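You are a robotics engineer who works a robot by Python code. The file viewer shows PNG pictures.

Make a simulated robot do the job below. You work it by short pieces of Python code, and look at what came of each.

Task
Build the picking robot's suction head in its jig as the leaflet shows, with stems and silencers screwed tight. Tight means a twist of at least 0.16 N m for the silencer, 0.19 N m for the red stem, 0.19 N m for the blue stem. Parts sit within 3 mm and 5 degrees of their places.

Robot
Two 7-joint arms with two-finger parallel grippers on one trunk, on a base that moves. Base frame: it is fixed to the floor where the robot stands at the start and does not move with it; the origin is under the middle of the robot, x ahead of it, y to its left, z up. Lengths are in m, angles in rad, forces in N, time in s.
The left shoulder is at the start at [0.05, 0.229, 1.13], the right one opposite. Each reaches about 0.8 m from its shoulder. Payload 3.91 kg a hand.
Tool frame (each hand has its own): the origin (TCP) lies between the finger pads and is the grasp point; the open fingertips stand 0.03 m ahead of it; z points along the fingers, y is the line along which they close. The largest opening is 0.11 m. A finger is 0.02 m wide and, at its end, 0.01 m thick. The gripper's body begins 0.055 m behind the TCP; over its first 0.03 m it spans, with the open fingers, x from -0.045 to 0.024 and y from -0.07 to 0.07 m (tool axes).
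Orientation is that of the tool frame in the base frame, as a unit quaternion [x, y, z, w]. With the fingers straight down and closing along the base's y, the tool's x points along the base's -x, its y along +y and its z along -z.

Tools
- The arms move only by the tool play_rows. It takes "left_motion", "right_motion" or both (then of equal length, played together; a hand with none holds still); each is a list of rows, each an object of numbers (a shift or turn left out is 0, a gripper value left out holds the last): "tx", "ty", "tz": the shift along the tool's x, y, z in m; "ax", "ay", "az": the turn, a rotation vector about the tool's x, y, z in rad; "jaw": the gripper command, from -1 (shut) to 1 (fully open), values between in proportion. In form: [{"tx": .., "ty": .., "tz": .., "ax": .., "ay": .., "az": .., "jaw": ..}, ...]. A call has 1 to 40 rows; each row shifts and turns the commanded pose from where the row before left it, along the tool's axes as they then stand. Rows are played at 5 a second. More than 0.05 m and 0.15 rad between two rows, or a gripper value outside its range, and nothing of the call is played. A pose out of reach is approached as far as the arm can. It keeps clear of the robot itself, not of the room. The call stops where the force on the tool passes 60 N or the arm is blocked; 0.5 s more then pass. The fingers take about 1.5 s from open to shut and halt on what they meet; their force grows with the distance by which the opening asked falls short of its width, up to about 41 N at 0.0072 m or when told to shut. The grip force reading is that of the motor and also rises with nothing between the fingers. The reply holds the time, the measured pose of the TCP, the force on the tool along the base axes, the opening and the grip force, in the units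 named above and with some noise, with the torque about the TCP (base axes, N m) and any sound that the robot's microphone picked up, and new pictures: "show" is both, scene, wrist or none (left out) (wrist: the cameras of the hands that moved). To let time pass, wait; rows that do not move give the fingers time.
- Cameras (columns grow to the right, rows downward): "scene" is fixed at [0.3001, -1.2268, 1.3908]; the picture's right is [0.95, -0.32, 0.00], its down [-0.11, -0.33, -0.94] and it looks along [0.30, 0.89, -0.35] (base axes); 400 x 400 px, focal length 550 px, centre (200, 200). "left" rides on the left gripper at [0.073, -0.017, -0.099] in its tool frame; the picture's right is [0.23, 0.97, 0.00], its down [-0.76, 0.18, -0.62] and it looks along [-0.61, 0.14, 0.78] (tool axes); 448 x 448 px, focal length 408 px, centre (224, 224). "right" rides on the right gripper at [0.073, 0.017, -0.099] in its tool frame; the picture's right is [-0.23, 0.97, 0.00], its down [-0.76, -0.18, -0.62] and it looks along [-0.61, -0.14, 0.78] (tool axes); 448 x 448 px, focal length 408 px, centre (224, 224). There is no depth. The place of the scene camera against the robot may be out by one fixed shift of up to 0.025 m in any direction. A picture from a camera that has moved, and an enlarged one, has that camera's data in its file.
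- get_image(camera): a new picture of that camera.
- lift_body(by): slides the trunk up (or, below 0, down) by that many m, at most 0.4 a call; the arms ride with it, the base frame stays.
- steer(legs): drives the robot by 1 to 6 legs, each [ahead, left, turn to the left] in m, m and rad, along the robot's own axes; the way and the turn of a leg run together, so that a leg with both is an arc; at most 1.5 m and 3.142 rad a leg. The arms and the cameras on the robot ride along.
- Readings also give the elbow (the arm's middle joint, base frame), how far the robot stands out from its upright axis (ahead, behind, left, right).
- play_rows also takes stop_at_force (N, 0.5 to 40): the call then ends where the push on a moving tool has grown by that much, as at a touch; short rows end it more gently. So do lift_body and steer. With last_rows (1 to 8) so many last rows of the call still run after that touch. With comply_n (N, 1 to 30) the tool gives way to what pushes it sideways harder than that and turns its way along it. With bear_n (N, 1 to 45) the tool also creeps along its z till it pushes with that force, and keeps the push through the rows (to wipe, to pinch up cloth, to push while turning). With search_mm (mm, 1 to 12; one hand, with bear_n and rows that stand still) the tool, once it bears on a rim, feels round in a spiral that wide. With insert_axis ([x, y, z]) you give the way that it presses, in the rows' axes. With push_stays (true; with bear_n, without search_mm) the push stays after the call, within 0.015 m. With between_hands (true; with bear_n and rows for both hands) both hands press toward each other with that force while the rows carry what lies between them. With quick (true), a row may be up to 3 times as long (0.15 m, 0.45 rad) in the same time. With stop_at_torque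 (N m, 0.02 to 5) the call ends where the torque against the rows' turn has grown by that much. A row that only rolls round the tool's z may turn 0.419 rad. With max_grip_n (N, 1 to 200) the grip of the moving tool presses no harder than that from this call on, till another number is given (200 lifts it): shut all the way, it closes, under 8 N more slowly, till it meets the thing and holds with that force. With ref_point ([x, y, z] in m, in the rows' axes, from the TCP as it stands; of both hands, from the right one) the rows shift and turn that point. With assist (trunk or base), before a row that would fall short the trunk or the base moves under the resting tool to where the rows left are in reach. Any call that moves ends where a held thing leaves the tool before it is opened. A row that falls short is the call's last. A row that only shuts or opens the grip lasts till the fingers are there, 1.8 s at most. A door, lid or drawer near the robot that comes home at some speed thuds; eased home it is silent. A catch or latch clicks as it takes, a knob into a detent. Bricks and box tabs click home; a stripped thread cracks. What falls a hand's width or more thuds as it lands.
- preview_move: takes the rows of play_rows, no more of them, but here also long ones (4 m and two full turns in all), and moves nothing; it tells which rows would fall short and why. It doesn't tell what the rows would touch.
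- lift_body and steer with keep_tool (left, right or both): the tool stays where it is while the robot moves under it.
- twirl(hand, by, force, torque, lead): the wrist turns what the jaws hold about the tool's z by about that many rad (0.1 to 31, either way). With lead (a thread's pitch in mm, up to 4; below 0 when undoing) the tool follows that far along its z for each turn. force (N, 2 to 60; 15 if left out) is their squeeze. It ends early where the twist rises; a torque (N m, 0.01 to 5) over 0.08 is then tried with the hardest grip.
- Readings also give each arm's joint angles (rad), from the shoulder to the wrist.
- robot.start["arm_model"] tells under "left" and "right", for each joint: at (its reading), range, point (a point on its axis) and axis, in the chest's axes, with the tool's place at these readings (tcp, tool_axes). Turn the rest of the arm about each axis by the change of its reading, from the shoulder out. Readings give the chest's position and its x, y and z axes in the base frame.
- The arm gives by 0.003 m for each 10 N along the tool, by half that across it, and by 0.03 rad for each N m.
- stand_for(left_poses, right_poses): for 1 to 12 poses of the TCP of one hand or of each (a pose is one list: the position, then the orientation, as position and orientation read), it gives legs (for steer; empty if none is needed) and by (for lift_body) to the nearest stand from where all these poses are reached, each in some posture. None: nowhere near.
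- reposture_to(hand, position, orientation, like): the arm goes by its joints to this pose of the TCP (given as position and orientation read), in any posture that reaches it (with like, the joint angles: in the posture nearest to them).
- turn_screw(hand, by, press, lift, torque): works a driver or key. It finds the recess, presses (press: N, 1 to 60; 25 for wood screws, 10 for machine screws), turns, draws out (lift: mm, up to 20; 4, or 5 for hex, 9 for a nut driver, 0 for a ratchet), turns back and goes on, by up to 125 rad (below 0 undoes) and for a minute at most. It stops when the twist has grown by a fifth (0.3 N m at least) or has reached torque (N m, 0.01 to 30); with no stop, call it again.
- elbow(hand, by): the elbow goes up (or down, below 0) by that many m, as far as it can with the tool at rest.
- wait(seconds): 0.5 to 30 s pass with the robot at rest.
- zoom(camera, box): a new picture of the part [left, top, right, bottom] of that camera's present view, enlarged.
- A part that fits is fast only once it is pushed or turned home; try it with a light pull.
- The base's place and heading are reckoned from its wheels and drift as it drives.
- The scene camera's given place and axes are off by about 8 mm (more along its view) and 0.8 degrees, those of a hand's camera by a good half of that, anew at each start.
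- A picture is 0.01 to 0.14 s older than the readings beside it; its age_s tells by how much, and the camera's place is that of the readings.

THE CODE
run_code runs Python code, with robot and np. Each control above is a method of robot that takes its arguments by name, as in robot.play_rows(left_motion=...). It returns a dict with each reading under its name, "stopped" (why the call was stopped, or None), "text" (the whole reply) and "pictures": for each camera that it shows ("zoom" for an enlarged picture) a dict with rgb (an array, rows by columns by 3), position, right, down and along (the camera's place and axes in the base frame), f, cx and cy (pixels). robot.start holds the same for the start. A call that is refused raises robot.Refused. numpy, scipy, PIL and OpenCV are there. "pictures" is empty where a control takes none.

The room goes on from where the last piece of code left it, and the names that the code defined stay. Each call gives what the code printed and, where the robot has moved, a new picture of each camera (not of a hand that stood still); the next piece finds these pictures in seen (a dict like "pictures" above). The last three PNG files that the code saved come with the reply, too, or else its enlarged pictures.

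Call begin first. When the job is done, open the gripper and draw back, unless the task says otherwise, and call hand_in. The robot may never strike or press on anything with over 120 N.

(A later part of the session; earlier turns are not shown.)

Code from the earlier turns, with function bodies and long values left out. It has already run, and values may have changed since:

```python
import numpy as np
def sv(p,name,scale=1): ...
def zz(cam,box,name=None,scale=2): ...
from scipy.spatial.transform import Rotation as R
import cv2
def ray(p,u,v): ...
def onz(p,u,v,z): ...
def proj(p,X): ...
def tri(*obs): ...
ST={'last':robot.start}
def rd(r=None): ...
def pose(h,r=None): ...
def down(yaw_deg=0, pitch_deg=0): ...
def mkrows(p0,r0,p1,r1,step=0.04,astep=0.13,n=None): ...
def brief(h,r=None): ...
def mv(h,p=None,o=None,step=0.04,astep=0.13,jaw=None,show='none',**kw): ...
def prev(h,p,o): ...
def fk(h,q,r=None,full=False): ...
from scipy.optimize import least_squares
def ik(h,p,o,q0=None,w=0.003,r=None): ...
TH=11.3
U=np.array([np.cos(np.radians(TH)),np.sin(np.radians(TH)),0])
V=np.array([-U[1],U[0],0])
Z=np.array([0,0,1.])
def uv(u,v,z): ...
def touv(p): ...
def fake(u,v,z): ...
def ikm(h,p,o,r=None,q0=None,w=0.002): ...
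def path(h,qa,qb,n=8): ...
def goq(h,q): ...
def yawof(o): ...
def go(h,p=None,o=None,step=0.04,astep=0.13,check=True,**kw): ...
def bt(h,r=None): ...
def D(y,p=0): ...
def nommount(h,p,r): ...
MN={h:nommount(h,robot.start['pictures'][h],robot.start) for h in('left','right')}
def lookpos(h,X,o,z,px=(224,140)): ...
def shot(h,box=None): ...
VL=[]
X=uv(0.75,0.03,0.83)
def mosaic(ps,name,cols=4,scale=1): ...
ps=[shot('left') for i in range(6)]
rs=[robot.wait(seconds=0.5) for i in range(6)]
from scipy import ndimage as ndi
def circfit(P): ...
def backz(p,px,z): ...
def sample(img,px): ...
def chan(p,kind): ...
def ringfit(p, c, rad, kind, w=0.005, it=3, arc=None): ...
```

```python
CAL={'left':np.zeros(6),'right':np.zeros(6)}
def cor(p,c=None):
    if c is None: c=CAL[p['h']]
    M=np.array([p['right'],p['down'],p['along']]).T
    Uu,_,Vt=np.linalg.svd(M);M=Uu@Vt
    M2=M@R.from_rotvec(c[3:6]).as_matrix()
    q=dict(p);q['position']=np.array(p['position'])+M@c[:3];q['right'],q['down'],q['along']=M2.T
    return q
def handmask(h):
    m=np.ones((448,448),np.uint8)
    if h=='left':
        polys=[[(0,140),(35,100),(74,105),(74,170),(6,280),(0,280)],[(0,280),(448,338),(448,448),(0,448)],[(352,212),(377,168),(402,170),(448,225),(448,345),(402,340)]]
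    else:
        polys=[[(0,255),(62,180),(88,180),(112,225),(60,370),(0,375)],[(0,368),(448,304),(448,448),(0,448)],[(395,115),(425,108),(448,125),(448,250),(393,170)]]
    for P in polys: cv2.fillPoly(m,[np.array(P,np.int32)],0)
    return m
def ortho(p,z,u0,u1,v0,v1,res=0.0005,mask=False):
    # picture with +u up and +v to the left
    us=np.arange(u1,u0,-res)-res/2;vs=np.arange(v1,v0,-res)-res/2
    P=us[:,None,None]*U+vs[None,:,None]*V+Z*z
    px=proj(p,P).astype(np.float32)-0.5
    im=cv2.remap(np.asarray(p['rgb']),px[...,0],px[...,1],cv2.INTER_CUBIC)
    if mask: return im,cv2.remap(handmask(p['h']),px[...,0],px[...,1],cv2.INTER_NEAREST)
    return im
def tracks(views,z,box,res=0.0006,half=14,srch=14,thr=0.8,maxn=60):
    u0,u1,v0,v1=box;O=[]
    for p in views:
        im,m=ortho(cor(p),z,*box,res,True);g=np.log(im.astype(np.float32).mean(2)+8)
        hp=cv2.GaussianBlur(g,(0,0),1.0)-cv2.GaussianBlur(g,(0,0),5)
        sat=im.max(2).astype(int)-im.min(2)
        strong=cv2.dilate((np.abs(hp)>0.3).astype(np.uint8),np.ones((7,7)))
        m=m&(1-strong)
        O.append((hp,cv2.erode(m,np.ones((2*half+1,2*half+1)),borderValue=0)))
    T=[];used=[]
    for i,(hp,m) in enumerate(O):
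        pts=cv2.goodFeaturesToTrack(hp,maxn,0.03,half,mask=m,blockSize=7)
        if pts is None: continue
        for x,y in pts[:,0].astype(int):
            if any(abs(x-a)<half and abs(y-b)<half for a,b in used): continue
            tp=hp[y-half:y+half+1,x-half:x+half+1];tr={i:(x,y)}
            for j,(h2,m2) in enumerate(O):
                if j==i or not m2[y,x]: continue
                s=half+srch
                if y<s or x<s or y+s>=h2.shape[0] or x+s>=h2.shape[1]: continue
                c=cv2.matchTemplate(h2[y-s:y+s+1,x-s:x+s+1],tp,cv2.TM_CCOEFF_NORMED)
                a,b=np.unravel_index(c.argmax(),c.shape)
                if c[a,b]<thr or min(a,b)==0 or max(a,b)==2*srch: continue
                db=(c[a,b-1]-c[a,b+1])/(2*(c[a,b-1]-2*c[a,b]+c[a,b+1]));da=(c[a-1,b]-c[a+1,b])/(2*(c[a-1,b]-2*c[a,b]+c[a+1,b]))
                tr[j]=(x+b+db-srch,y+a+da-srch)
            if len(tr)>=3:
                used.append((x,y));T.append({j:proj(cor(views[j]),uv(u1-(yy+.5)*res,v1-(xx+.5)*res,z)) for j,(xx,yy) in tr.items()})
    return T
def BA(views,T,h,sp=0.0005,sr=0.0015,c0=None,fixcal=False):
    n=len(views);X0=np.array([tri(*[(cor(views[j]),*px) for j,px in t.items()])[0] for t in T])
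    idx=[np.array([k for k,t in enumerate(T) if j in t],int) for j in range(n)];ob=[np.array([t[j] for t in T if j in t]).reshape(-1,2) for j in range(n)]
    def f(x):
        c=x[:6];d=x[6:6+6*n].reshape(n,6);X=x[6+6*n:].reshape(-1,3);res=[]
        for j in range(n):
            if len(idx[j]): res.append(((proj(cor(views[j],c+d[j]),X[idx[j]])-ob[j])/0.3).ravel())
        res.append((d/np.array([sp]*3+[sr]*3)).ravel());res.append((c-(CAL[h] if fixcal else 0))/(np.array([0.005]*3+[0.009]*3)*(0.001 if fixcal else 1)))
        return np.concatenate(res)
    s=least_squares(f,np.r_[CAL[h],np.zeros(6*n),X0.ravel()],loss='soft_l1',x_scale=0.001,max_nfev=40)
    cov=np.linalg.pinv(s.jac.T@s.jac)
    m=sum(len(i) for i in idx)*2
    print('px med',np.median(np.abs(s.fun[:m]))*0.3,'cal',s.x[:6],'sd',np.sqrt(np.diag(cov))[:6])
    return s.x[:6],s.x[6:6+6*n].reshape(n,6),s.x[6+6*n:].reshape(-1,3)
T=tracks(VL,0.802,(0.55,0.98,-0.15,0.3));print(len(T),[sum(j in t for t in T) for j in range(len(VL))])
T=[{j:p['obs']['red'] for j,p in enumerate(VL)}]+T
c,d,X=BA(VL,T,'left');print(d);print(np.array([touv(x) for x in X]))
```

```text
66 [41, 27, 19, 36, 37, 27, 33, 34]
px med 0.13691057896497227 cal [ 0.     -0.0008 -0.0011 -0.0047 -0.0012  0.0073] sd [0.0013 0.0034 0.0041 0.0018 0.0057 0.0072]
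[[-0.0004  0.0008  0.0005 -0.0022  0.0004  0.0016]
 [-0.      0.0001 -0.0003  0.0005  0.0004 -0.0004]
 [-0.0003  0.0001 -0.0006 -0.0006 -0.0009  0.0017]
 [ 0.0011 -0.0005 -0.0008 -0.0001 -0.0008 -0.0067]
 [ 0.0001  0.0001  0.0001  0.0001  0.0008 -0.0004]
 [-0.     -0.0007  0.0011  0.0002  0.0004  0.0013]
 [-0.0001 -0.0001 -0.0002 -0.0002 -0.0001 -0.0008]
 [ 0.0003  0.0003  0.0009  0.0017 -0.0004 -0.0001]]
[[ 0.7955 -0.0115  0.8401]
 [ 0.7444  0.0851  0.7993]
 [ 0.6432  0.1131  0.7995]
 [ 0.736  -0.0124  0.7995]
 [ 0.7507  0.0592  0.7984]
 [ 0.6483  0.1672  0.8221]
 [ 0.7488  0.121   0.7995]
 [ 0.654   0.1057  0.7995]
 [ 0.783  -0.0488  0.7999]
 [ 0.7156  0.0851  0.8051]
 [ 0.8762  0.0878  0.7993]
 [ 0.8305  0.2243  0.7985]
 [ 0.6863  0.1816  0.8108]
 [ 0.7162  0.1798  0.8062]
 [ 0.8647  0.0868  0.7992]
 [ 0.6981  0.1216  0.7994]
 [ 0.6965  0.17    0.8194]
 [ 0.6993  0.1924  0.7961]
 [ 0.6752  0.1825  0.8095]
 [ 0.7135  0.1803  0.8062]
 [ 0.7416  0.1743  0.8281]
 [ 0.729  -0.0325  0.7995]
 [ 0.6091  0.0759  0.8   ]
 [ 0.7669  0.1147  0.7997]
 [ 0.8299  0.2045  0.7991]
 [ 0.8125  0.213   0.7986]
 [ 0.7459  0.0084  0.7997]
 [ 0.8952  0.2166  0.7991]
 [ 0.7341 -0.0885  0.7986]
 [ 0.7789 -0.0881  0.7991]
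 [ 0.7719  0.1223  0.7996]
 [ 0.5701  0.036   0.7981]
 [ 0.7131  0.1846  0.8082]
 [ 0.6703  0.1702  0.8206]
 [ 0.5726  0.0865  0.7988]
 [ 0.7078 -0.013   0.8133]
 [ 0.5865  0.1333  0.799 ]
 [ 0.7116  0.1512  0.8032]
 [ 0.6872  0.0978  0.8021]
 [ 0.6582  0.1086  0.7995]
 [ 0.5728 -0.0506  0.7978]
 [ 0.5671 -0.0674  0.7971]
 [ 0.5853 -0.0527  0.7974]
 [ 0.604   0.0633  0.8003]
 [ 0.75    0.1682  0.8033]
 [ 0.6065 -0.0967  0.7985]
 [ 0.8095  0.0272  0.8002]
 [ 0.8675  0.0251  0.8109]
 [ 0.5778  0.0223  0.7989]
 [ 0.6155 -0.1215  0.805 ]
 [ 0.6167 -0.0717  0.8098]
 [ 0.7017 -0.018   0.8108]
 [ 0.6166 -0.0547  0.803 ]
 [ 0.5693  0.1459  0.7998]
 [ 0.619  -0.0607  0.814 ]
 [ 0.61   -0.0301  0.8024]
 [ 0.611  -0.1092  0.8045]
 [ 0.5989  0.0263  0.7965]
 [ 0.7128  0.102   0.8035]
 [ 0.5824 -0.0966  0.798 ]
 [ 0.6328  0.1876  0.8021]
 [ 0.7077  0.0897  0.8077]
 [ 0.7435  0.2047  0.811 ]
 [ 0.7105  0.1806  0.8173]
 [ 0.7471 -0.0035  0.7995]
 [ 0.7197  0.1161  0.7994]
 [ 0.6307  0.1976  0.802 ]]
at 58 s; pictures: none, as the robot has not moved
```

```python
def BA(views,T,h,plane=None,sp=0.0005,sr=0.002,fixcal=False,zt=None):
    n=len(views);X0=np.array([tri(*[(cor(views[j]),*px) for j,px in t.items()])[0] for t in T])
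    idx=[np.array([k for k,t in enumerate(T) if j in t],int) for j in range(n)];ob=[np.array([t[j] for t in T if j in t]).reshape(-1,2) for j in range(n)]
    plane=np.zeros(len(T),bool) if plane is None else np.array(plane)
    def f(x):
        c=x[:6];d=x[6:6+6*n].reshape(n,6);X=x[6+6*n:].reshape(-1,3);res=[]
        for j in range(n):
            if len(idx[j]): res.append(((proj(cor(views[j],c+d[j]),X[idx[j]])-ob[j])/0.3).ravel())
        if plane.any(): res.append((X[plane,2]-(X[plane,2].mean() if zt is None else zt))/0.0002)
        r0=np.concatenate(res);r0=np.sign(r0)*np.sqrt(2*(np.sqrt(1+r0**2)-1))
        return np.r_[r0,(d/np.array([sp]*3+[sr]*3)).ravel(),(c-(CAL[h] if fixcal else 0))/(np.array([0.004]*3+[0.008]*3)*(0.001 if fixcal else 1))]
    s=least_squares(f,np.r_[CAL[h],np.zeros(6*n),X0.ravel()],x_scale=0.001,max_nfev=40)
    cov=np.linalg.pinv(s.jac.T@s.jac)
    m=sum(len(i) for i in idx)*2
    print('px med',np.median(np.abs(s.fun[:m]))*0.3,'cal',s.x[:6],'sd',np.sqrt(np.diag(cov))[:6])
    return s.x[:6],s.x[6:6+6*n].reshape(n,6),s.x[6+6*n:].reshape(-1,3)
keep=[0]+[k for k in range(1,len(T)) if abs(X[k,2]-0.7993)<0.0013]
T2=[T[k] for k in keep]
c,d,X2=BA(VL,T2,'left',[False]+[True]*(len(T2)-1));print(d);print(touv(X2[0]),X2[1:,2].mean())
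CAL['left']=c
zz('scene',[150,90,240,180],'a.png')
```

```text
px med 0.065527201437552 cal [-0.0009 -0.0015 -0.0014 -0.0075  0.0015  0.0075] sd [0.001  0.0026 0.0032 0.0012 0.0044 0.0055]
[[-0.0003  0.0006  0.0003 -0.0026 -0.0003 -0.0001]
 [-0.0001  0.0001 -0.0003  0.0004  0.0004 -0.0005]
 [-0.0002  0.0001 -0.0004 -0.0002 -0.0016  0.0009]
 [ 0.0001 -0.0005  0.0001  0.0014  0.0014 -0.001 ]
 [ 0.      0.0001 -0.      0.0004  0.0004  0.0003]
 [-0.0001 -0.0004  0.0005  0.0007  0.0005  0.0002]
 [ 0.0001  0.     -0.0003  0.0001 -0.0008 -0.0004]
 [ 0.0003 -0.0001  0.0002 -0.0006 -0.      0.0012]]
[ 0.7956 -0.0115  0.8403] 0.7998736452480382
at 58 s; pictures: a.png
```

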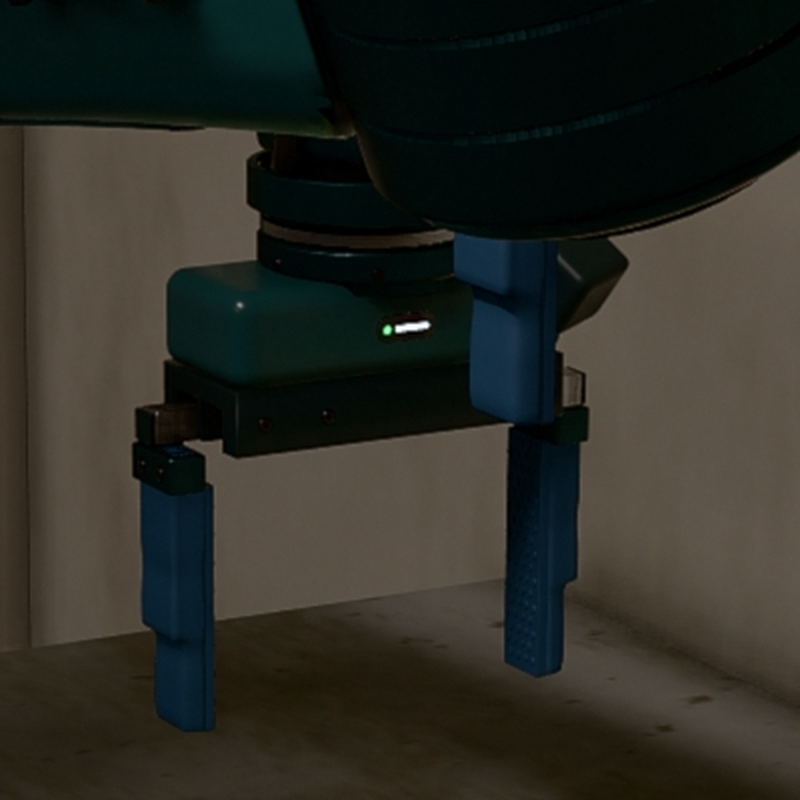

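```python
def DT(y,pitch=0,roll=0): return D(y)*R.from_euler('yx',[pitch,roll],degrees=True)
def views(h,lst,out):
    for X,o,z in lst:
        p=lookpos(h,X,o,z)
        try: go(h,p,o)
        except RuntimeError as ex: print('skip',touv(p),str(ex)[:150]);continue
        rd(robot.wait(seconds=0.5));out.append(shot(h));print(len(out)-1,np.round(touv(p),3),ST['last'][h+'_joint angles'])
views('left',[(uv(0.68,0.03,0.8),DT(90,25),1.0),(uv(0.68,-0.07,0.8),DT(90,30),1.05),(uv(0.68,-0.15,0.8),DT(120,30),1.02),(uv(0.67,-0.07,0.8),DT(180,30),1.08),
 (uv(0.68,0.03,0.8),DT(180,25,20),0.98),(uv(0.70,0.05,0.8),DT(180,20,-20),0.98),(uv(0.70,0.1,0.8),DT(240,10,0),1.05),(uv(0.68,0.25,0.8),DT(180,25,0),1.06),(uv(0.68,0.28,0.8),DT(120,0,0),1.08)],VL)
mosaic(VL[8:],'a.png',cols=3)
```

```text
8 [0.696 0.047 1.   ] [1.304, 0.901, -1.485, 2.112, -1.611, 1.148, -0.408]
9 [ 0.702 -0.033  1.05 ] [1.365, 0.684, -1.408, 2.056, -1.569, 1.157, -0.246]
10 [ 0.678 -0.11   1.02 ] [1.342, 0.4, -1.536, 2.135, -2.117, 1.229, 0.716]
11 [ 0.631 -0.045  1.08 ] [1.607, 0.236, -1.543, 2.358, -1.972, 1.834, 2.053]
12 [ 0.663 -0.02   0.98 ] [1.592, 0.129, -1.927, 2.098, -2.0, 1.747, 1.932]
13 [0.7   0.132 0.98 ] [1.597, 1.189, -1.951, 2.321, -2.046, 0.867, 1.326]
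14 [0.707 0.155 1.05 ] [1.799, 0.908, -1.824, 2.154, -1.628, 1.545, 2.283]
15 [0.665 0.272 1.06 ] [1.857, 1.651, -1.852, 2.47, -1.909, 1.297, 0.859]
16 [0.761 0.194 1.08 ] [1.868, 0.958, -1.838, 1.874, -1.414, 1.503, -0.171]
at 78 s; pictures: scene, left, a.png
```

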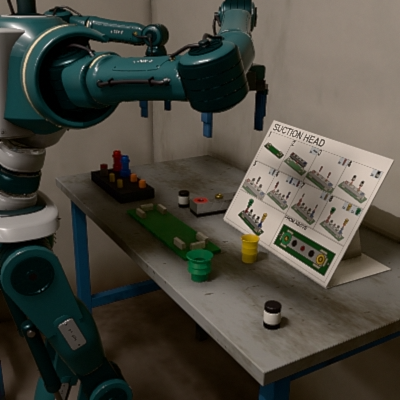

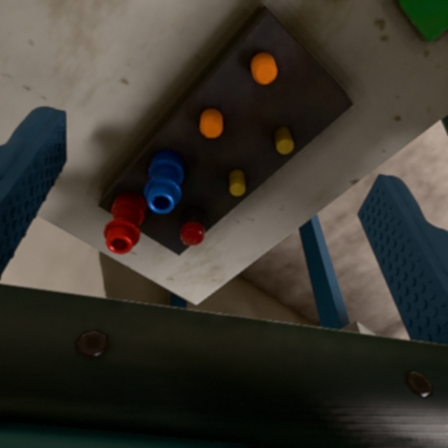

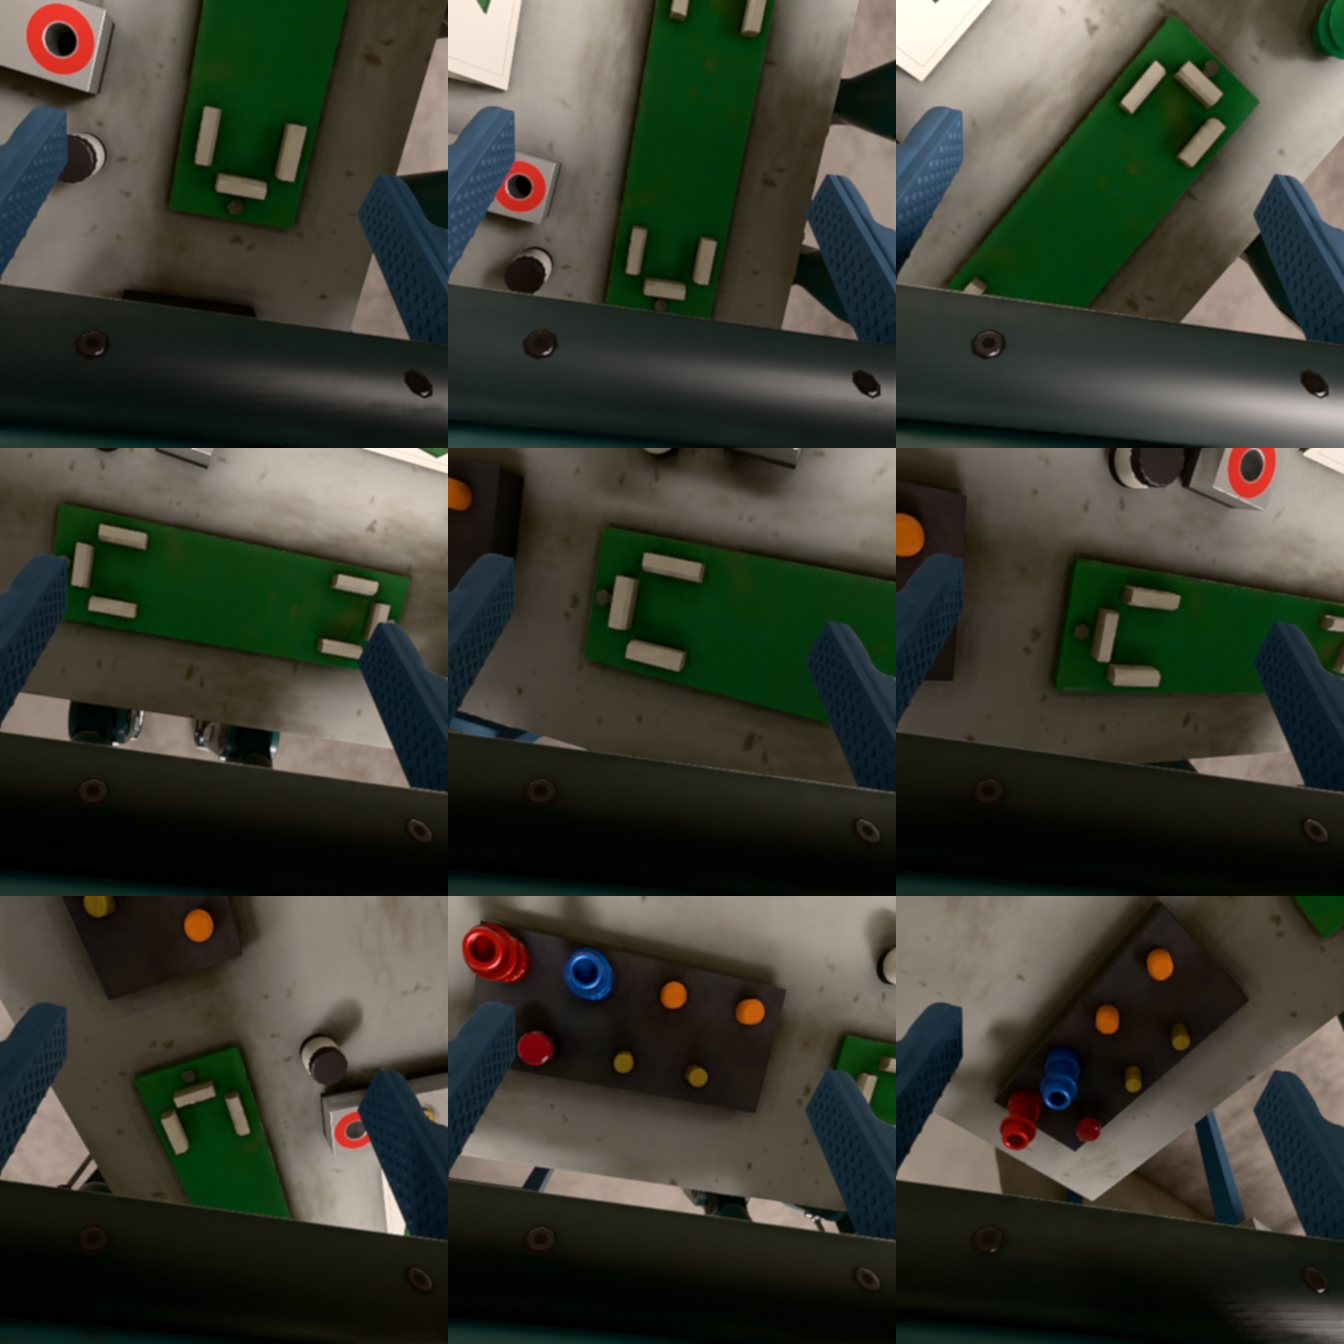

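```python
def calib(views_,h,box,zt0=0.7998,zt=None,extra=[]):
    T=tracks(views_,zt0,box,srch=9,thr=0.8,maxn=40)
    T2=[]
    for t in T:
        P=np.array([onz(cor(views_[j]),*px,zt0) for j,px in t.items()])
        X,e=tri(*[(cor(views_[j]),*px) for j,px in t.items()])
        if abs(X[2]-zt0)<0.003 and np.abs(P-P.mean(0)).max()<0.003 and len(t)>=4: T2.append(t)
    T2=sorted(T2,key=lambda t:-len(t))[:70]
    print(len(T),len(T2),[sum(j in t for t in T2) for j in range(len(views_))])
    c,d,X=BA(views_,extra+T2,h,[False]*len(extra)+[True]*len(T2),zt=zt);print('table z',X[len(extra):,2].mean())
    return c,d,X
c,d,XL=calib(VL,'left',(0.55,0.98,-0.3,0.45),extra=[{j:p['obs']['red'] for j,p in enumerate(VL[:8])}])
print(d.std(0),touv(XL[0]))
CAL['left']=c
VLc=[cor(p,c+d[j]) for j,p in enumerate(VL)]
def grid(im,u0,u1,v0,v1,res,stepm=0.01):
    im=im.copy()
    for u in np.arange(np.ceil(u0/stepm)*stepm,u1,stepm):
        y=int(round((u1-u)/res));cv2.line(im,(0,y),(12,y),(255,255,0),1);cv2.putText(im,'%.3f'%u,(14,y+4),0,0.35,(255,255,0),1)
    for k,v in enumerate(np.arange(np.ceil(v0/stepm)*stepm,v1,stepm)):
        x=int(round((v1-v)/res));cv2.line(im,(x,0),(x,12),(255,255,0),1)
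        if k%2==0: cv2.putText(im,'%.3f'%v,(x-15,24),0,0.35,(255,255,0),1)
    return im
bx=(0.60,0.73,-0.25,0.13)
ims=[grid(ortho(VLc[j],0.808,*bx,0.00025),*bx,0.00025) for j in (11,10,8)]
sv({'rgb':np.vstack(ims)},'a.png')
```

```text
67 36 [16, 16, 15, 15, 24, 17, 24, 9, 24, 22, 7, 20, 23, 22, 24, 9, 3]
px med 0.07423093395308221 cal [-0.0006 -0.0018 -0.0013 -0.0085 -0.0002  0.0102] sd [0.0003 0.0005 0.0008 0.0008 0.0011 0.0016]
table z 0.800410526655863
[0.0002 0.0003 0.0004 0.001  0.0011 0.0009] [ 0.7955 -0.0116  0.8406]
at 78 s; pictures: a.png
```

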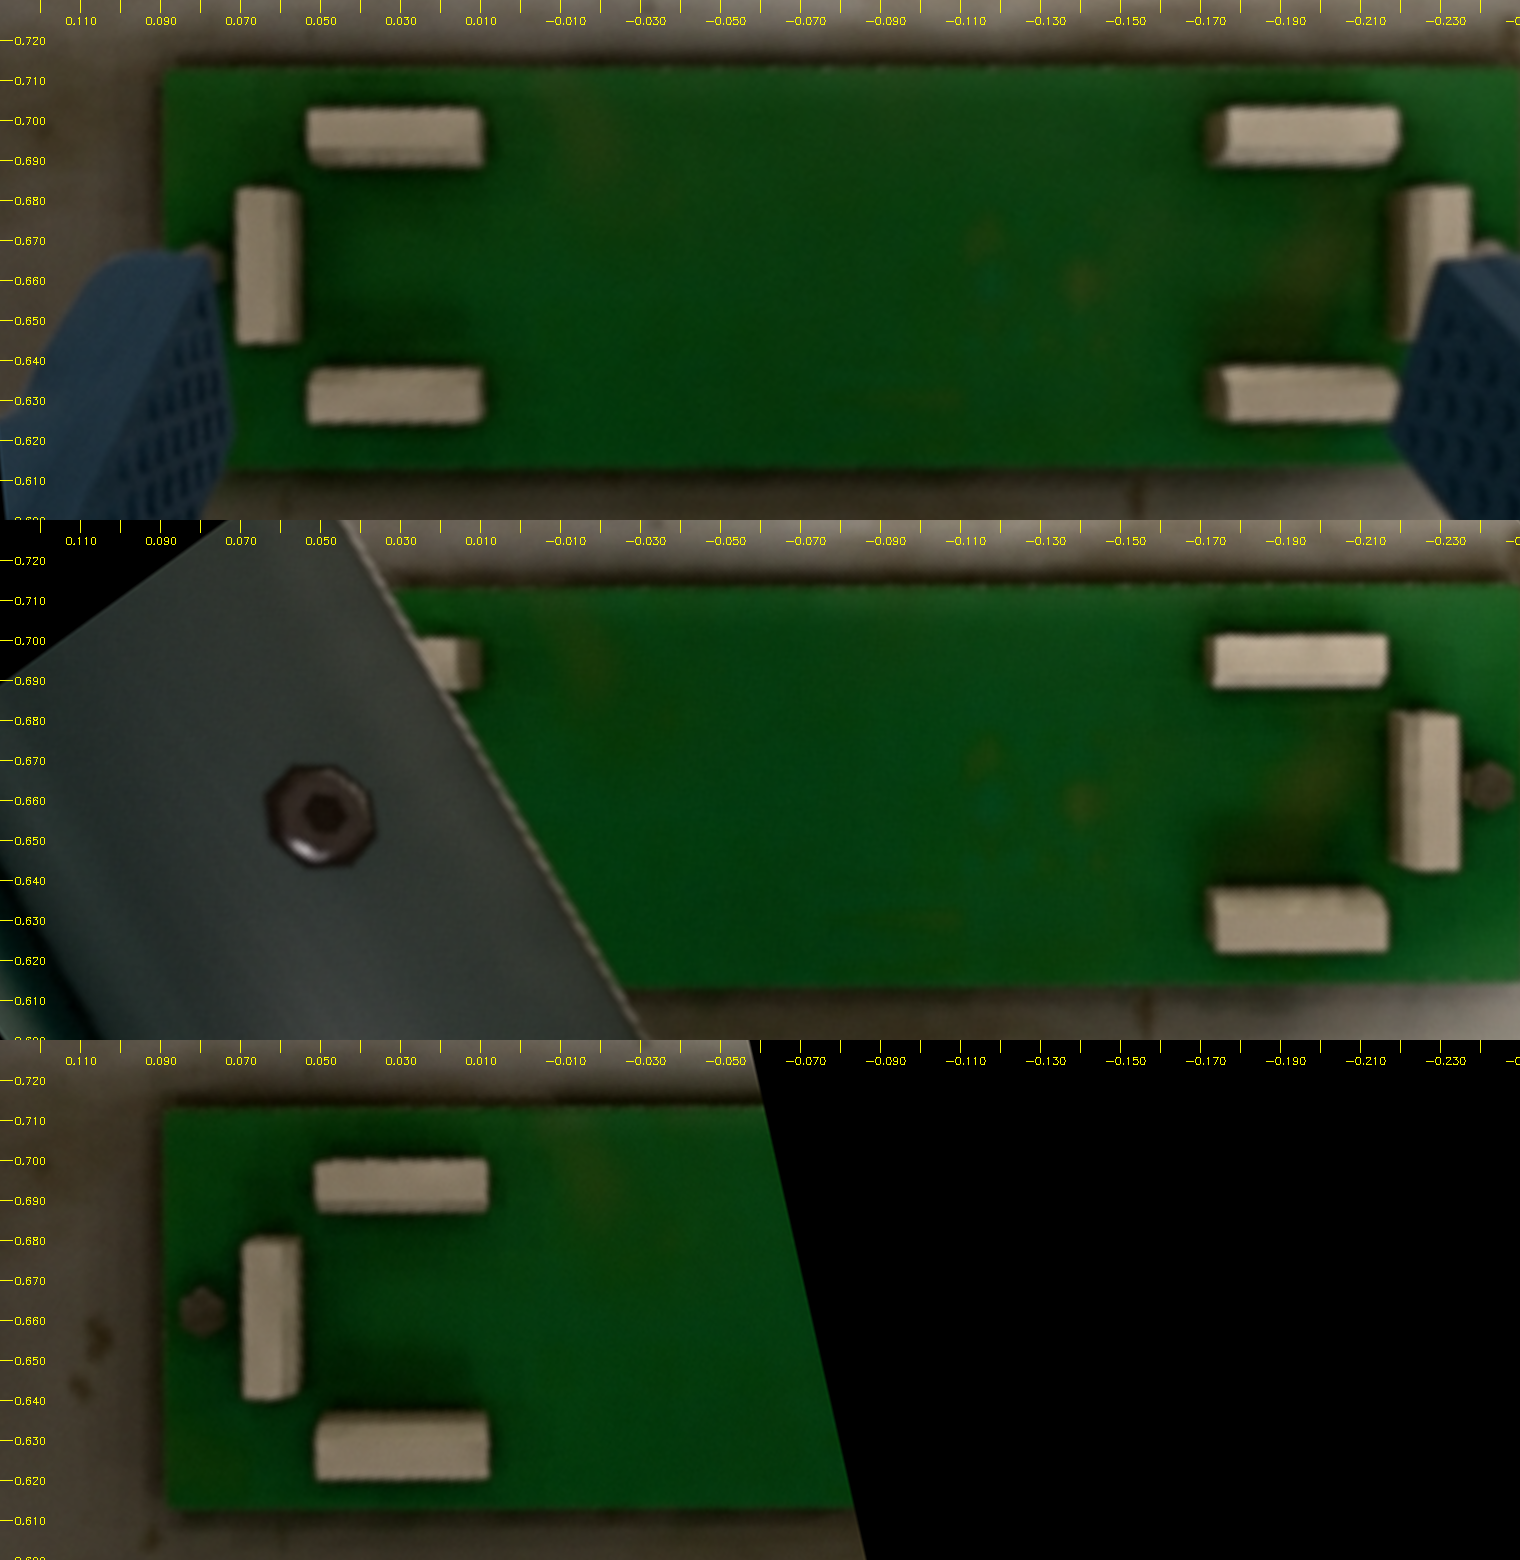

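```python
JC=uv(0.663,-0.0812,0.808)
VM=[]
views('left',[(uv(0.88,0.0,0.84),DT(90,10),1.10),(uv(0.92,-0.02,0.84),DT(45,0),1.10),(uv(0.89,-0.02,0.84),DT(10,10),1.10)],VM)
bx=(0.75,1.06,-0.12,0.09)
ims=[grid(ortho(cor(p),0.8405,*bx,0.0004),*bx,0.0004) for p in VM]
sv({'rgb':np.hstack(ims)},'a.png');mosaic(VM,'b.png',3)
```

```text
0 [ 0.903 -0.054  1.1  ] [1.717, 0.086, -1.665, 0.883, -1.283, 1.478, -0.785]
1 [ 0.863 -0.111  1.1  ] [1.742, -0.084, -1.681, 0.88, -1.361, 1.587, -1.407]
2 [ 0.841 -0.052  1.1  ] [1.702, 0.103, -1.627, 1.038, -1.278, 1.677, -2.028]
at 85 s; pictures: scene, left, a.png, b.png
```

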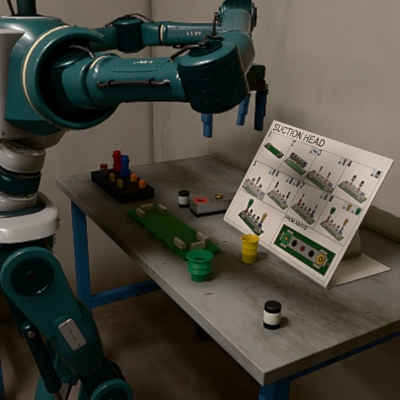

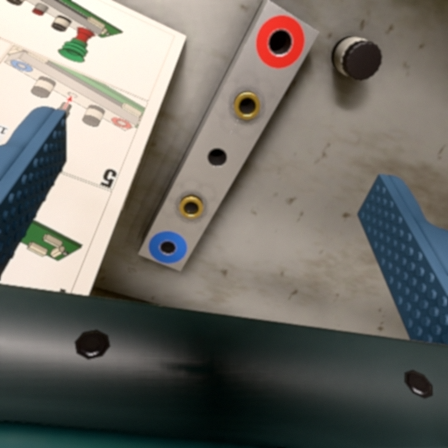

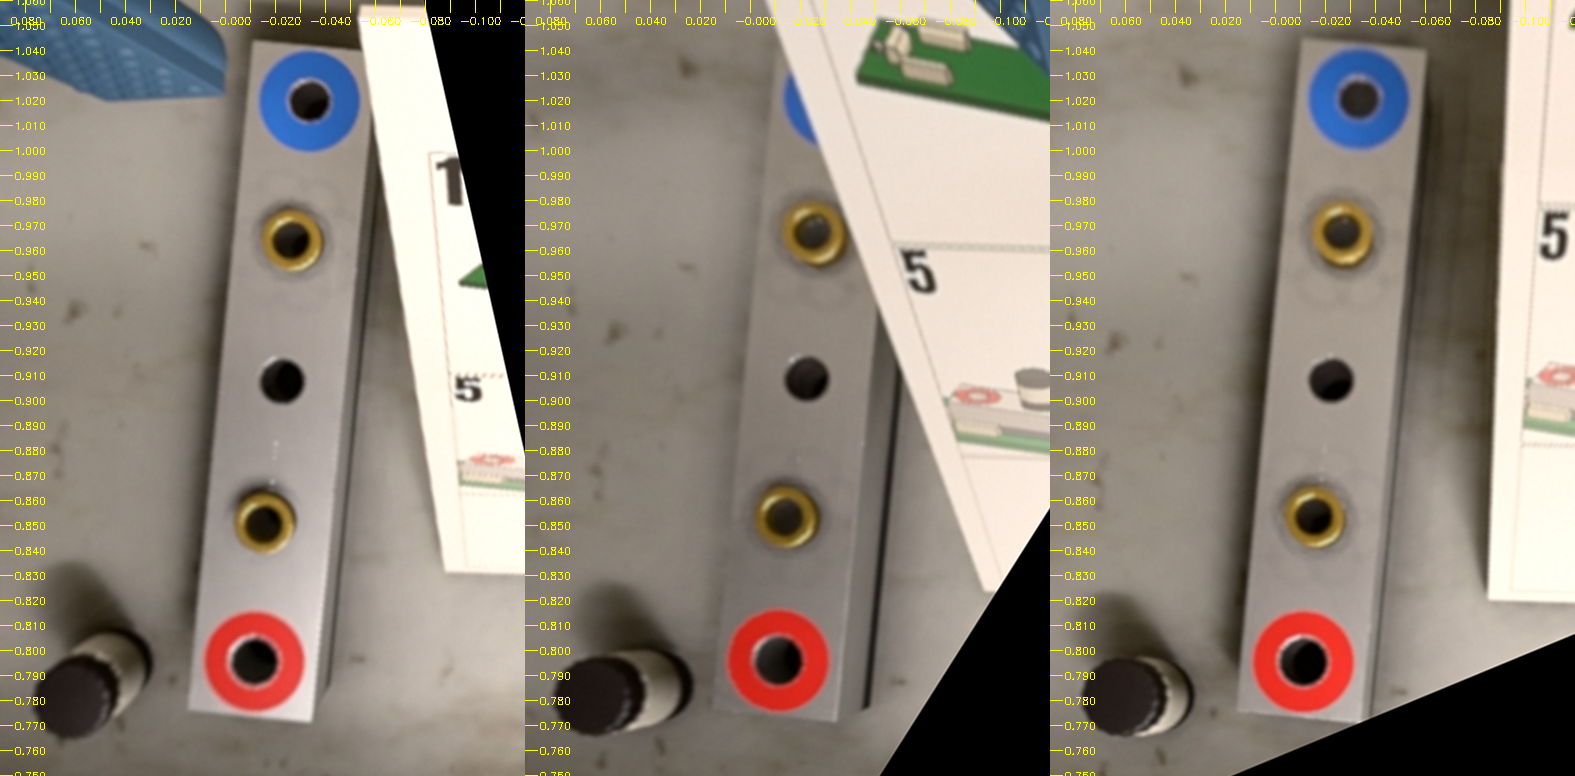

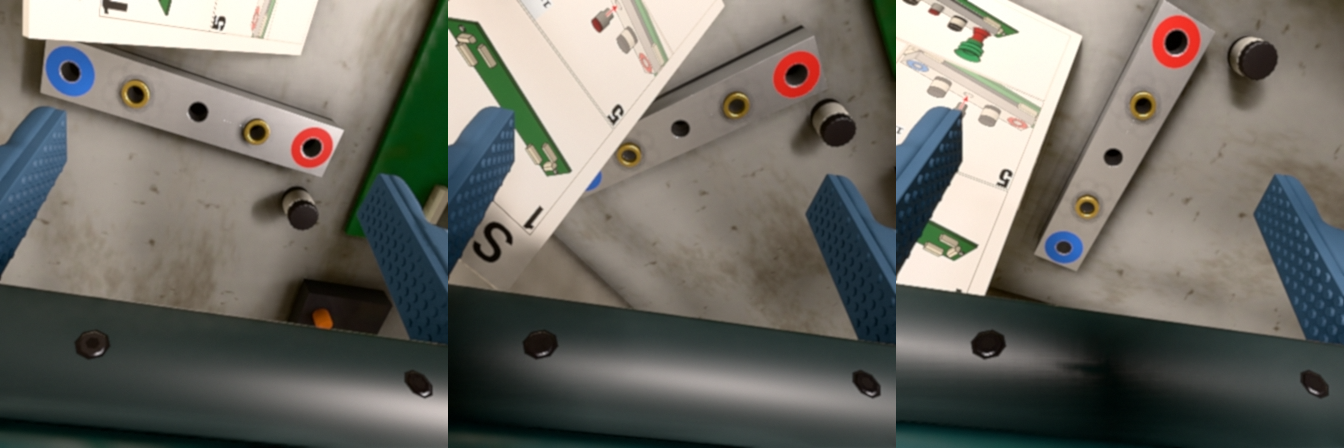

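```python
PAIRS={'left':[],'right':[]}
def still(h,n=1):
    r=rd(robot.wait(seconds=0.5));p=shot(h);p['P'],p['O']=pose(h,r);PAIRS[h].append(nommount(h,p,r));return p
def jawv(w): return float(np.clip(w/0.055-1,-1,1))
def jaw(h,w,n=1,**kw):
    r=rd(robot.play_rows(**{h+'_motion':[{'jaw':jawv(w)}]+[{}]*n},**kw));return r
def feat(views_,X,rad,kind,w=0.003,arc=None):
    out=[]
    for p in views_:
        c,r_,sd,n=ringfit(cor(p),X,rad,kind,w,arc=arc);out.append(np.r_[touv(c),r_,sd,n])
    return np.array(out)
print(feat([VM[0],VM[2]],uv(1.02,-0.0338,0.8405),0.02,'blue'));print(feat(VM,uv(0.7955,-0.0116,0.8405),0.02,'red'))
MR=uv(0.7955,-0.0116,0.8405);MB=uv(1.0203,-0.0338,0.8405)
md=(MB-MR)/np.linalg.norm(MB-MR);myaw=np.degrees(np.arctan2(md@V,md@U));print(myaw)
g=MR+md*0.028
go('left',uv(0.78,0.02,1.08),D(90))
go('left',[g[0],g[1],0.96],D(180+myaw),jaw=jawv(0.078));bt('left');print(ST['last']['left_joint angles'])
p=still('left');sv(p,'a.png',1.5);zz('scene',[150,110,270,230],'b.png')
```

```text
[[ 1.0194 -0.0339  0.8405  0.0201  0.0002 90.    ]
 [ 1.0204 -0.0335  0.8405  0.0201  0.0003 90.    ]]
[[ 0.7953 -0.0118  0.8405  0.0199  0.0002 90.    ]
 [ 0.7957 -0.0114  0.8405  0.0203  0.0002 90.    ]
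 [ 0.7952 -0.0114  0.8405  0.0202  0.0001 90.    ]]
-5.639926191288449
left t 91.3 uvz [ 0.8217 -0.0153  0.9592] ypr [174.3  -0.2   0.2] F [ 0.2  0.4 -0.4] T [ 0.    0.02 -0.02] gap 0.078 gf 0.1 stop None
[1.641, 0.257, -1.939, 1.391, -1.431, 1.237, 0.991]
at 92 s; pictures: scene, left, a.png, b.png
```

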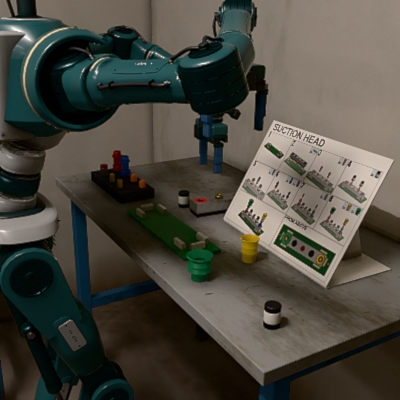

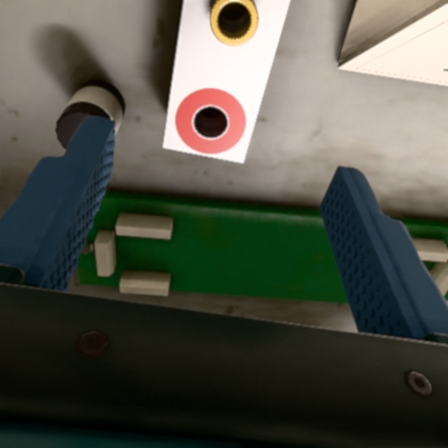

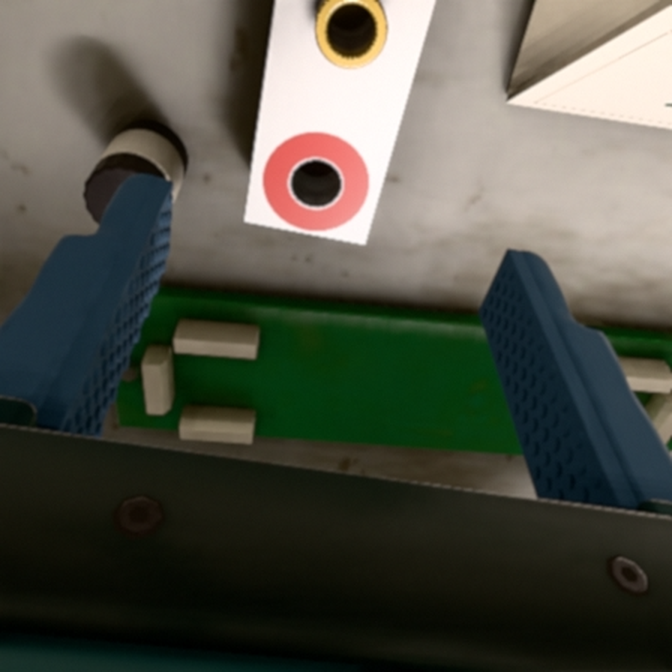

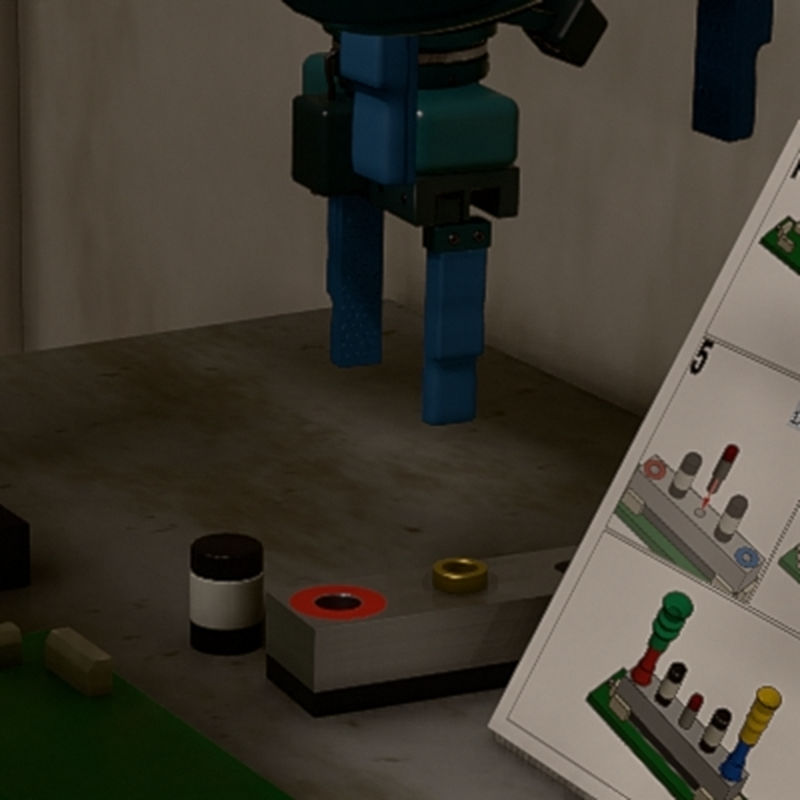

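```python
r=go('left',[g[0],g[1],0.838],D(180+myaw),step=0.02,stop_at_force=5);bt('left')
if not r['stopped']:
    r=jaw('left',0,2);bt('left');print(r['text'][-400:])
zz('scene',[150,110,270,230],'b.png')
```

```text
left t 97.1 uvz [ 0.8246 -0.0136  0.8383] ypr [174.2  -0.1  -0.2] F [ 0.3 -0.5 -1.3] T [-0.   -0.02 -0.01] gap 0.078 gf 0.1 stop None
left t 98.2 uvz [ 0.8239 -0.0127  0.8378] ypr [174.2  -0.1  -0.1] F [-0.6 -0.8 -0.3] T [-0.01 -0.03  0.  ] gap 0.0497 gf 41.0 stop None
76, 2.192, -1.29, 1.789, -0.637]
right_elbow: [0.5756, -0.4776, 1.2691]
left joints allow a turn about the tool's z of: [3.84, -2.094]
trunk travel left (down, up): [-0.454, 0.049]
robot x, y, heading: [0.3278, 0.0032, 0.199]
stands out: [0.604, 0.295, 0.334, 0.584]
chest position: [0.3271, 0.0026, 1.2339]
chest axes: [[0.9793, 0.2022, 0.0], [-0.2022, 0.9793, 0.0], [0.0, 0.0, 1.0]]
stops so far: 1
at 98 s; pictures: scene, left, b.png
```

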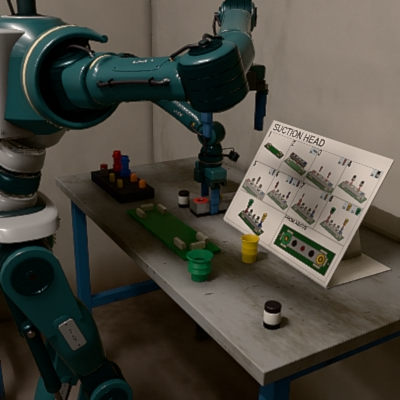

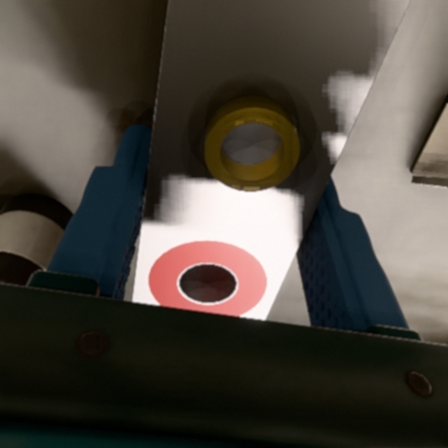

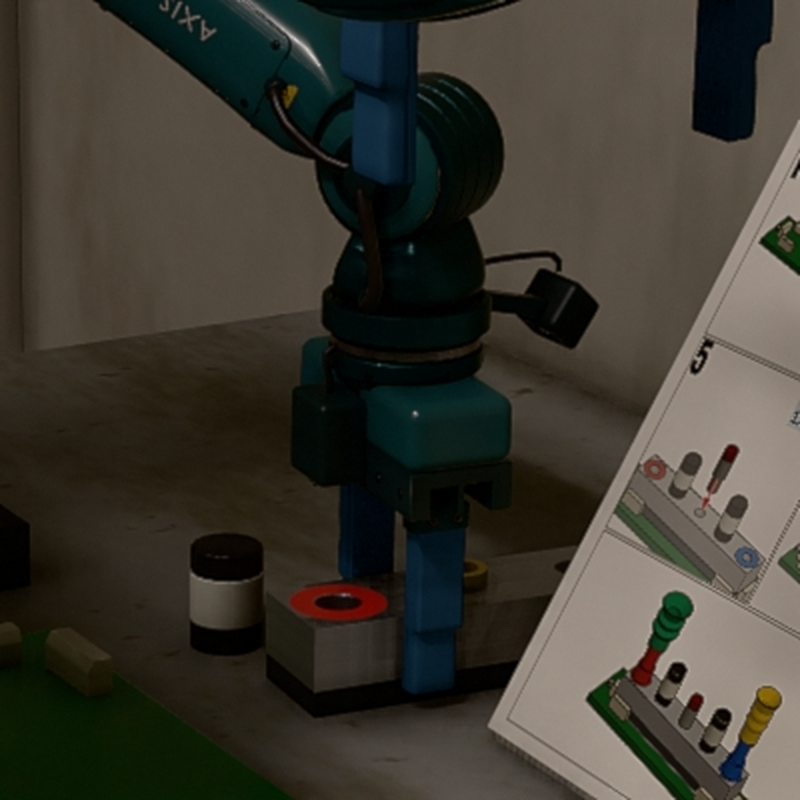

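```python
P,O=pose('left');Rz=R.from_euler('z',28,degrees=True)
c0=np.array([MR[0],MR[1],P[2]])
r=go('left',c0+Rz.apply(P-c0)+[0,0,0.001],Rz*O,astep=0.03);bt('left')
r=rd(robot.wait(seconds=0.5));bt('left')
jaw('left',0.078,1)
P,O=pose('left')
go('left',[P[0],P[1],0.99],O);bt('left')
go('left',lookpos('left',uv(0.88,0.03,0.84),D(100),1.08)+V*0.03,D(100));bt('left')
pm=[still('left')]
bx=(0.75,1.06,-0.12,0.15)
sv({'rgb':grid(ortho(cor(pm[0]),0.8405,*bx,0.0004),*bx,0.0004)},'a.png')
```

```text
left t 101.9 uvz [ 0.821  -0.0004  0.8375] ypr [201.7   0.   -0.1] F [-2.2 -1.3 -4.2] T [-0.11 -0.38 -0.3 ] gap 0.0497 gf 41.0 stop None
left t 102.4 uvz [ 0.8209 -0.0004  0.8375] ypr [201.7   0.   -0.1] F [-0.6 -0.7 -4.5] T [-0.3   0.17 -0.26] gap 0.0497 gf 41.2 stop None
left t 105.0 uvz [ 0.8203 -0.0011  0.9938] ypr [202.3   0.    0. ] F [0.2 0.8 0. ] T [-0.02  0.01  0.02] gap 0.078 gf 0.0 stop None
left t 108.2 uvz [ 0.9181 -0.0292  1.0792] ypr [99.8 -0.2 -0. ] F [ 0.2 -0.5  0.3] T [-0.02  0.   -0.02] gap 0.078 gf 0.0 stop None
at 109 s; pictures: scene, left, a.png
```

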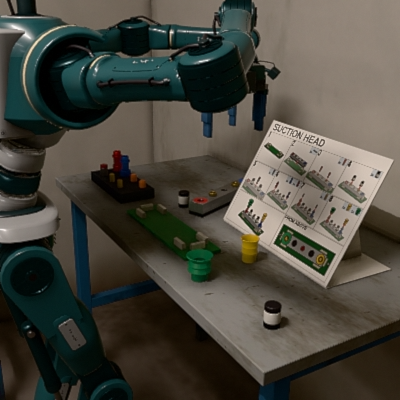

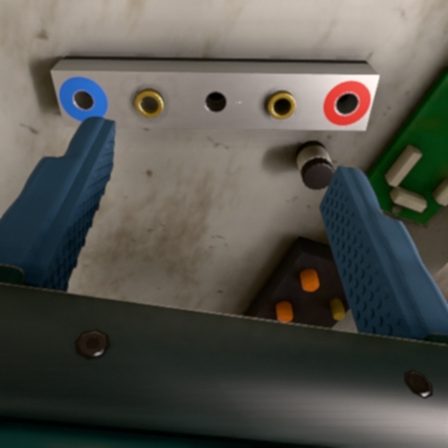

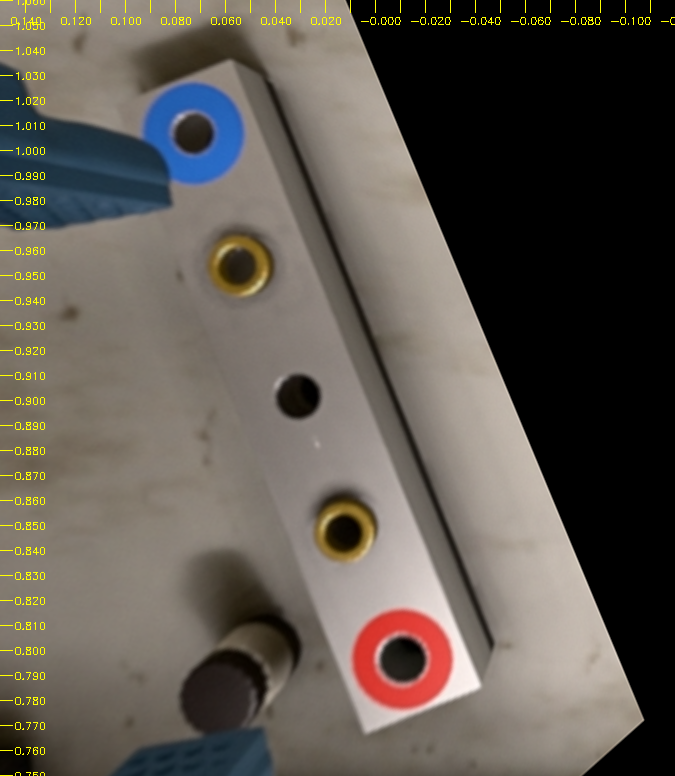

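```python
a=feat(pm,uv(0.7965,-0.011,0.8405),0.02,'red')[0];b=feat(pm,uv(1.007,0.0725,0.8405),0.02,'blue')[0];m=feat(pm,uv(0.9015,0.031,0.8405),0.009,'dark',0.002)[0];print(a,b,m)
myaw=np.degrees(np.arctan2(b[1]-a[1],b[0]-a[0]));MC=uv(*(a[:3]+b[:3])/2);print(myaw,touv(MC))
go('left',uv(0.88,0.06,1.08),D(120))
go('left',[MC[0],MC[1],0.97],D(180+myaw));go('left',[MC[0],MC[1],0.91],D(180+myaw));bt('left')
p=still('left');print(feat([p],MC,0.009,'dark',0.002))
r=go('left',[MC[0],MC[1],0.838],D(180+myaw),step=0.02,stop_at_force=5);bt('left');print(r['left_joint angles'])
if not r['stopped']:
    r=jaw('left',0,2);bt('left')
    P,O=pose('left');r=go('left',P+[0,0,0.03],O,step=0.01);r=rd(robot.wait(seconds=0.5));bt('left')
zz('scene',[150,110,270,230],'b.png')
```

```text
[ 0.7962 -0.0111  0.8405  0.0199  0.0002 90.    ] [ 1.0065  0.0725  0.8405  0.0203  0.0003 79.    ] [ 0.9013  0.0305  0.8405  0.0087  0.0002 90.    ]
21.67984838571184 [0.9014 0.0307 0.8405]
left t 113.7 uvz [0.902  0.0318 0.9128] ypr [201.2  -0.1   0.1] F [-0.9 -0.   0.4] T [ 0.03  0.03 -0.02] gap 0.078 gf 0.0 stop None
[[ 0.899   0.0301  0.8405  0.0091  0.0001 90.    ]]
left t 117.7 uvz [0.9015 0.0312 0.8372] ypr [201.7  -0.    0.1] F [ 0.7 -0.1 -0.1] T [-0.03  0.01  0.01] gap 0.078 gf 0.0 stop None
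[1.319, 0.08, -1.929, 0.693, -1.442, 1.138, 1.0]
left t 118.8 uvz [0.9016 0.0316 0.8373] ypr [201.7   0.   -0.1] F [0.2 0.1 0.4] T [ 0.12 -0.01  0.02] gap 0.05 gf 41.5 stop None
left t 121.1 uvz [0.8988 0.0288 0.869 ] ypr [201.7  -0.1  -0. ] F [  0.3  -0.4 -13.3] T [ 0.02  0.03 -0.03] gap 0.0503 gf 41.3 stop None
at 121 s; pictures: scene, left, b.png
```

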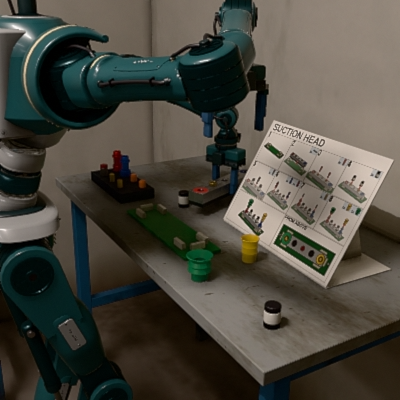

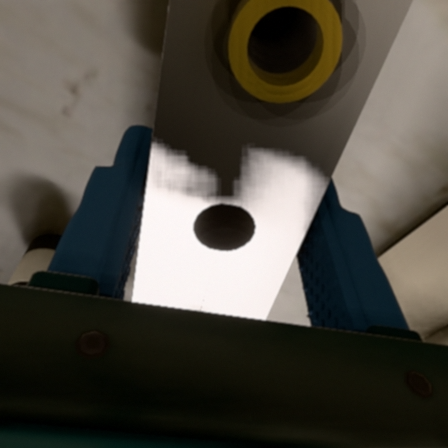

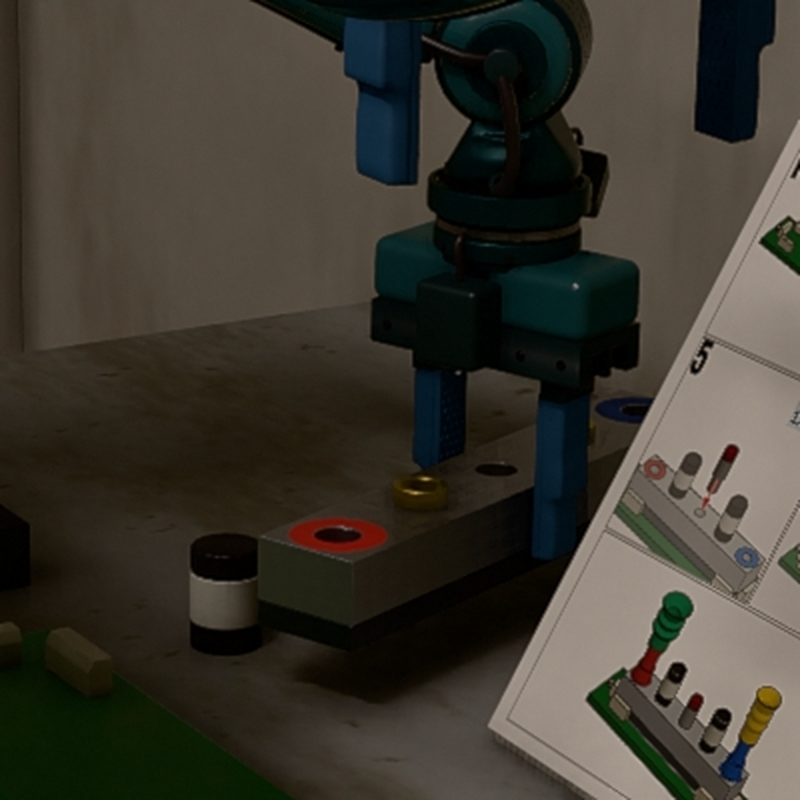

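```python
P,O=pose('left');go('left',[P[0],P[1],0.94],O,step=0.015)
go('left',uv(0.70,0.01,0.94),D(185),step=0.02,astep=0.06)
go('left',uv(0.663,-0.0812,0.93),D(90),step=0.02,astep=0.07)
go('left',uv(0.663,-0.0812,0.885),D(90),step=0.01);p=still('left');bt('left')
print(np.mean([a[0] for a in PAIRS['left']],0),np.std([a[0] for a in PAIRS['left']],0));print(np.mean([a[1] for a in PAIRS['left']],0),np.std([a[1] for a in PAIRS['left']],0))
zz('scene',[115,160,235,280],'b.png');sv(p,'a.png',2)
```

```text
left t 132.6 uvz [ 0.664  -0.082   0.8861] ypr [90.1  0.2 -0.1] F [  0.7  -0.  -13.6] T [-0.02  0.    0.01] gap 0.0501 gf 40.7 stop None
[ 0.0734 -0.0173 -0.0994] [0.0012 0.0011 0.0013]
[[ 0.2283 -0.7615 -0.6066]
 [ 0.9736  0.1785  0.1422]
 [-0.0001 -0.6231  0.7822]] [[0.0009 0.001  0.0011]
 [0.0002 0.0007 0.001 ]
 [0.0007 0.0012 0.0009]]
at 133 s; pictures: scene, left, b.png, a.png
```

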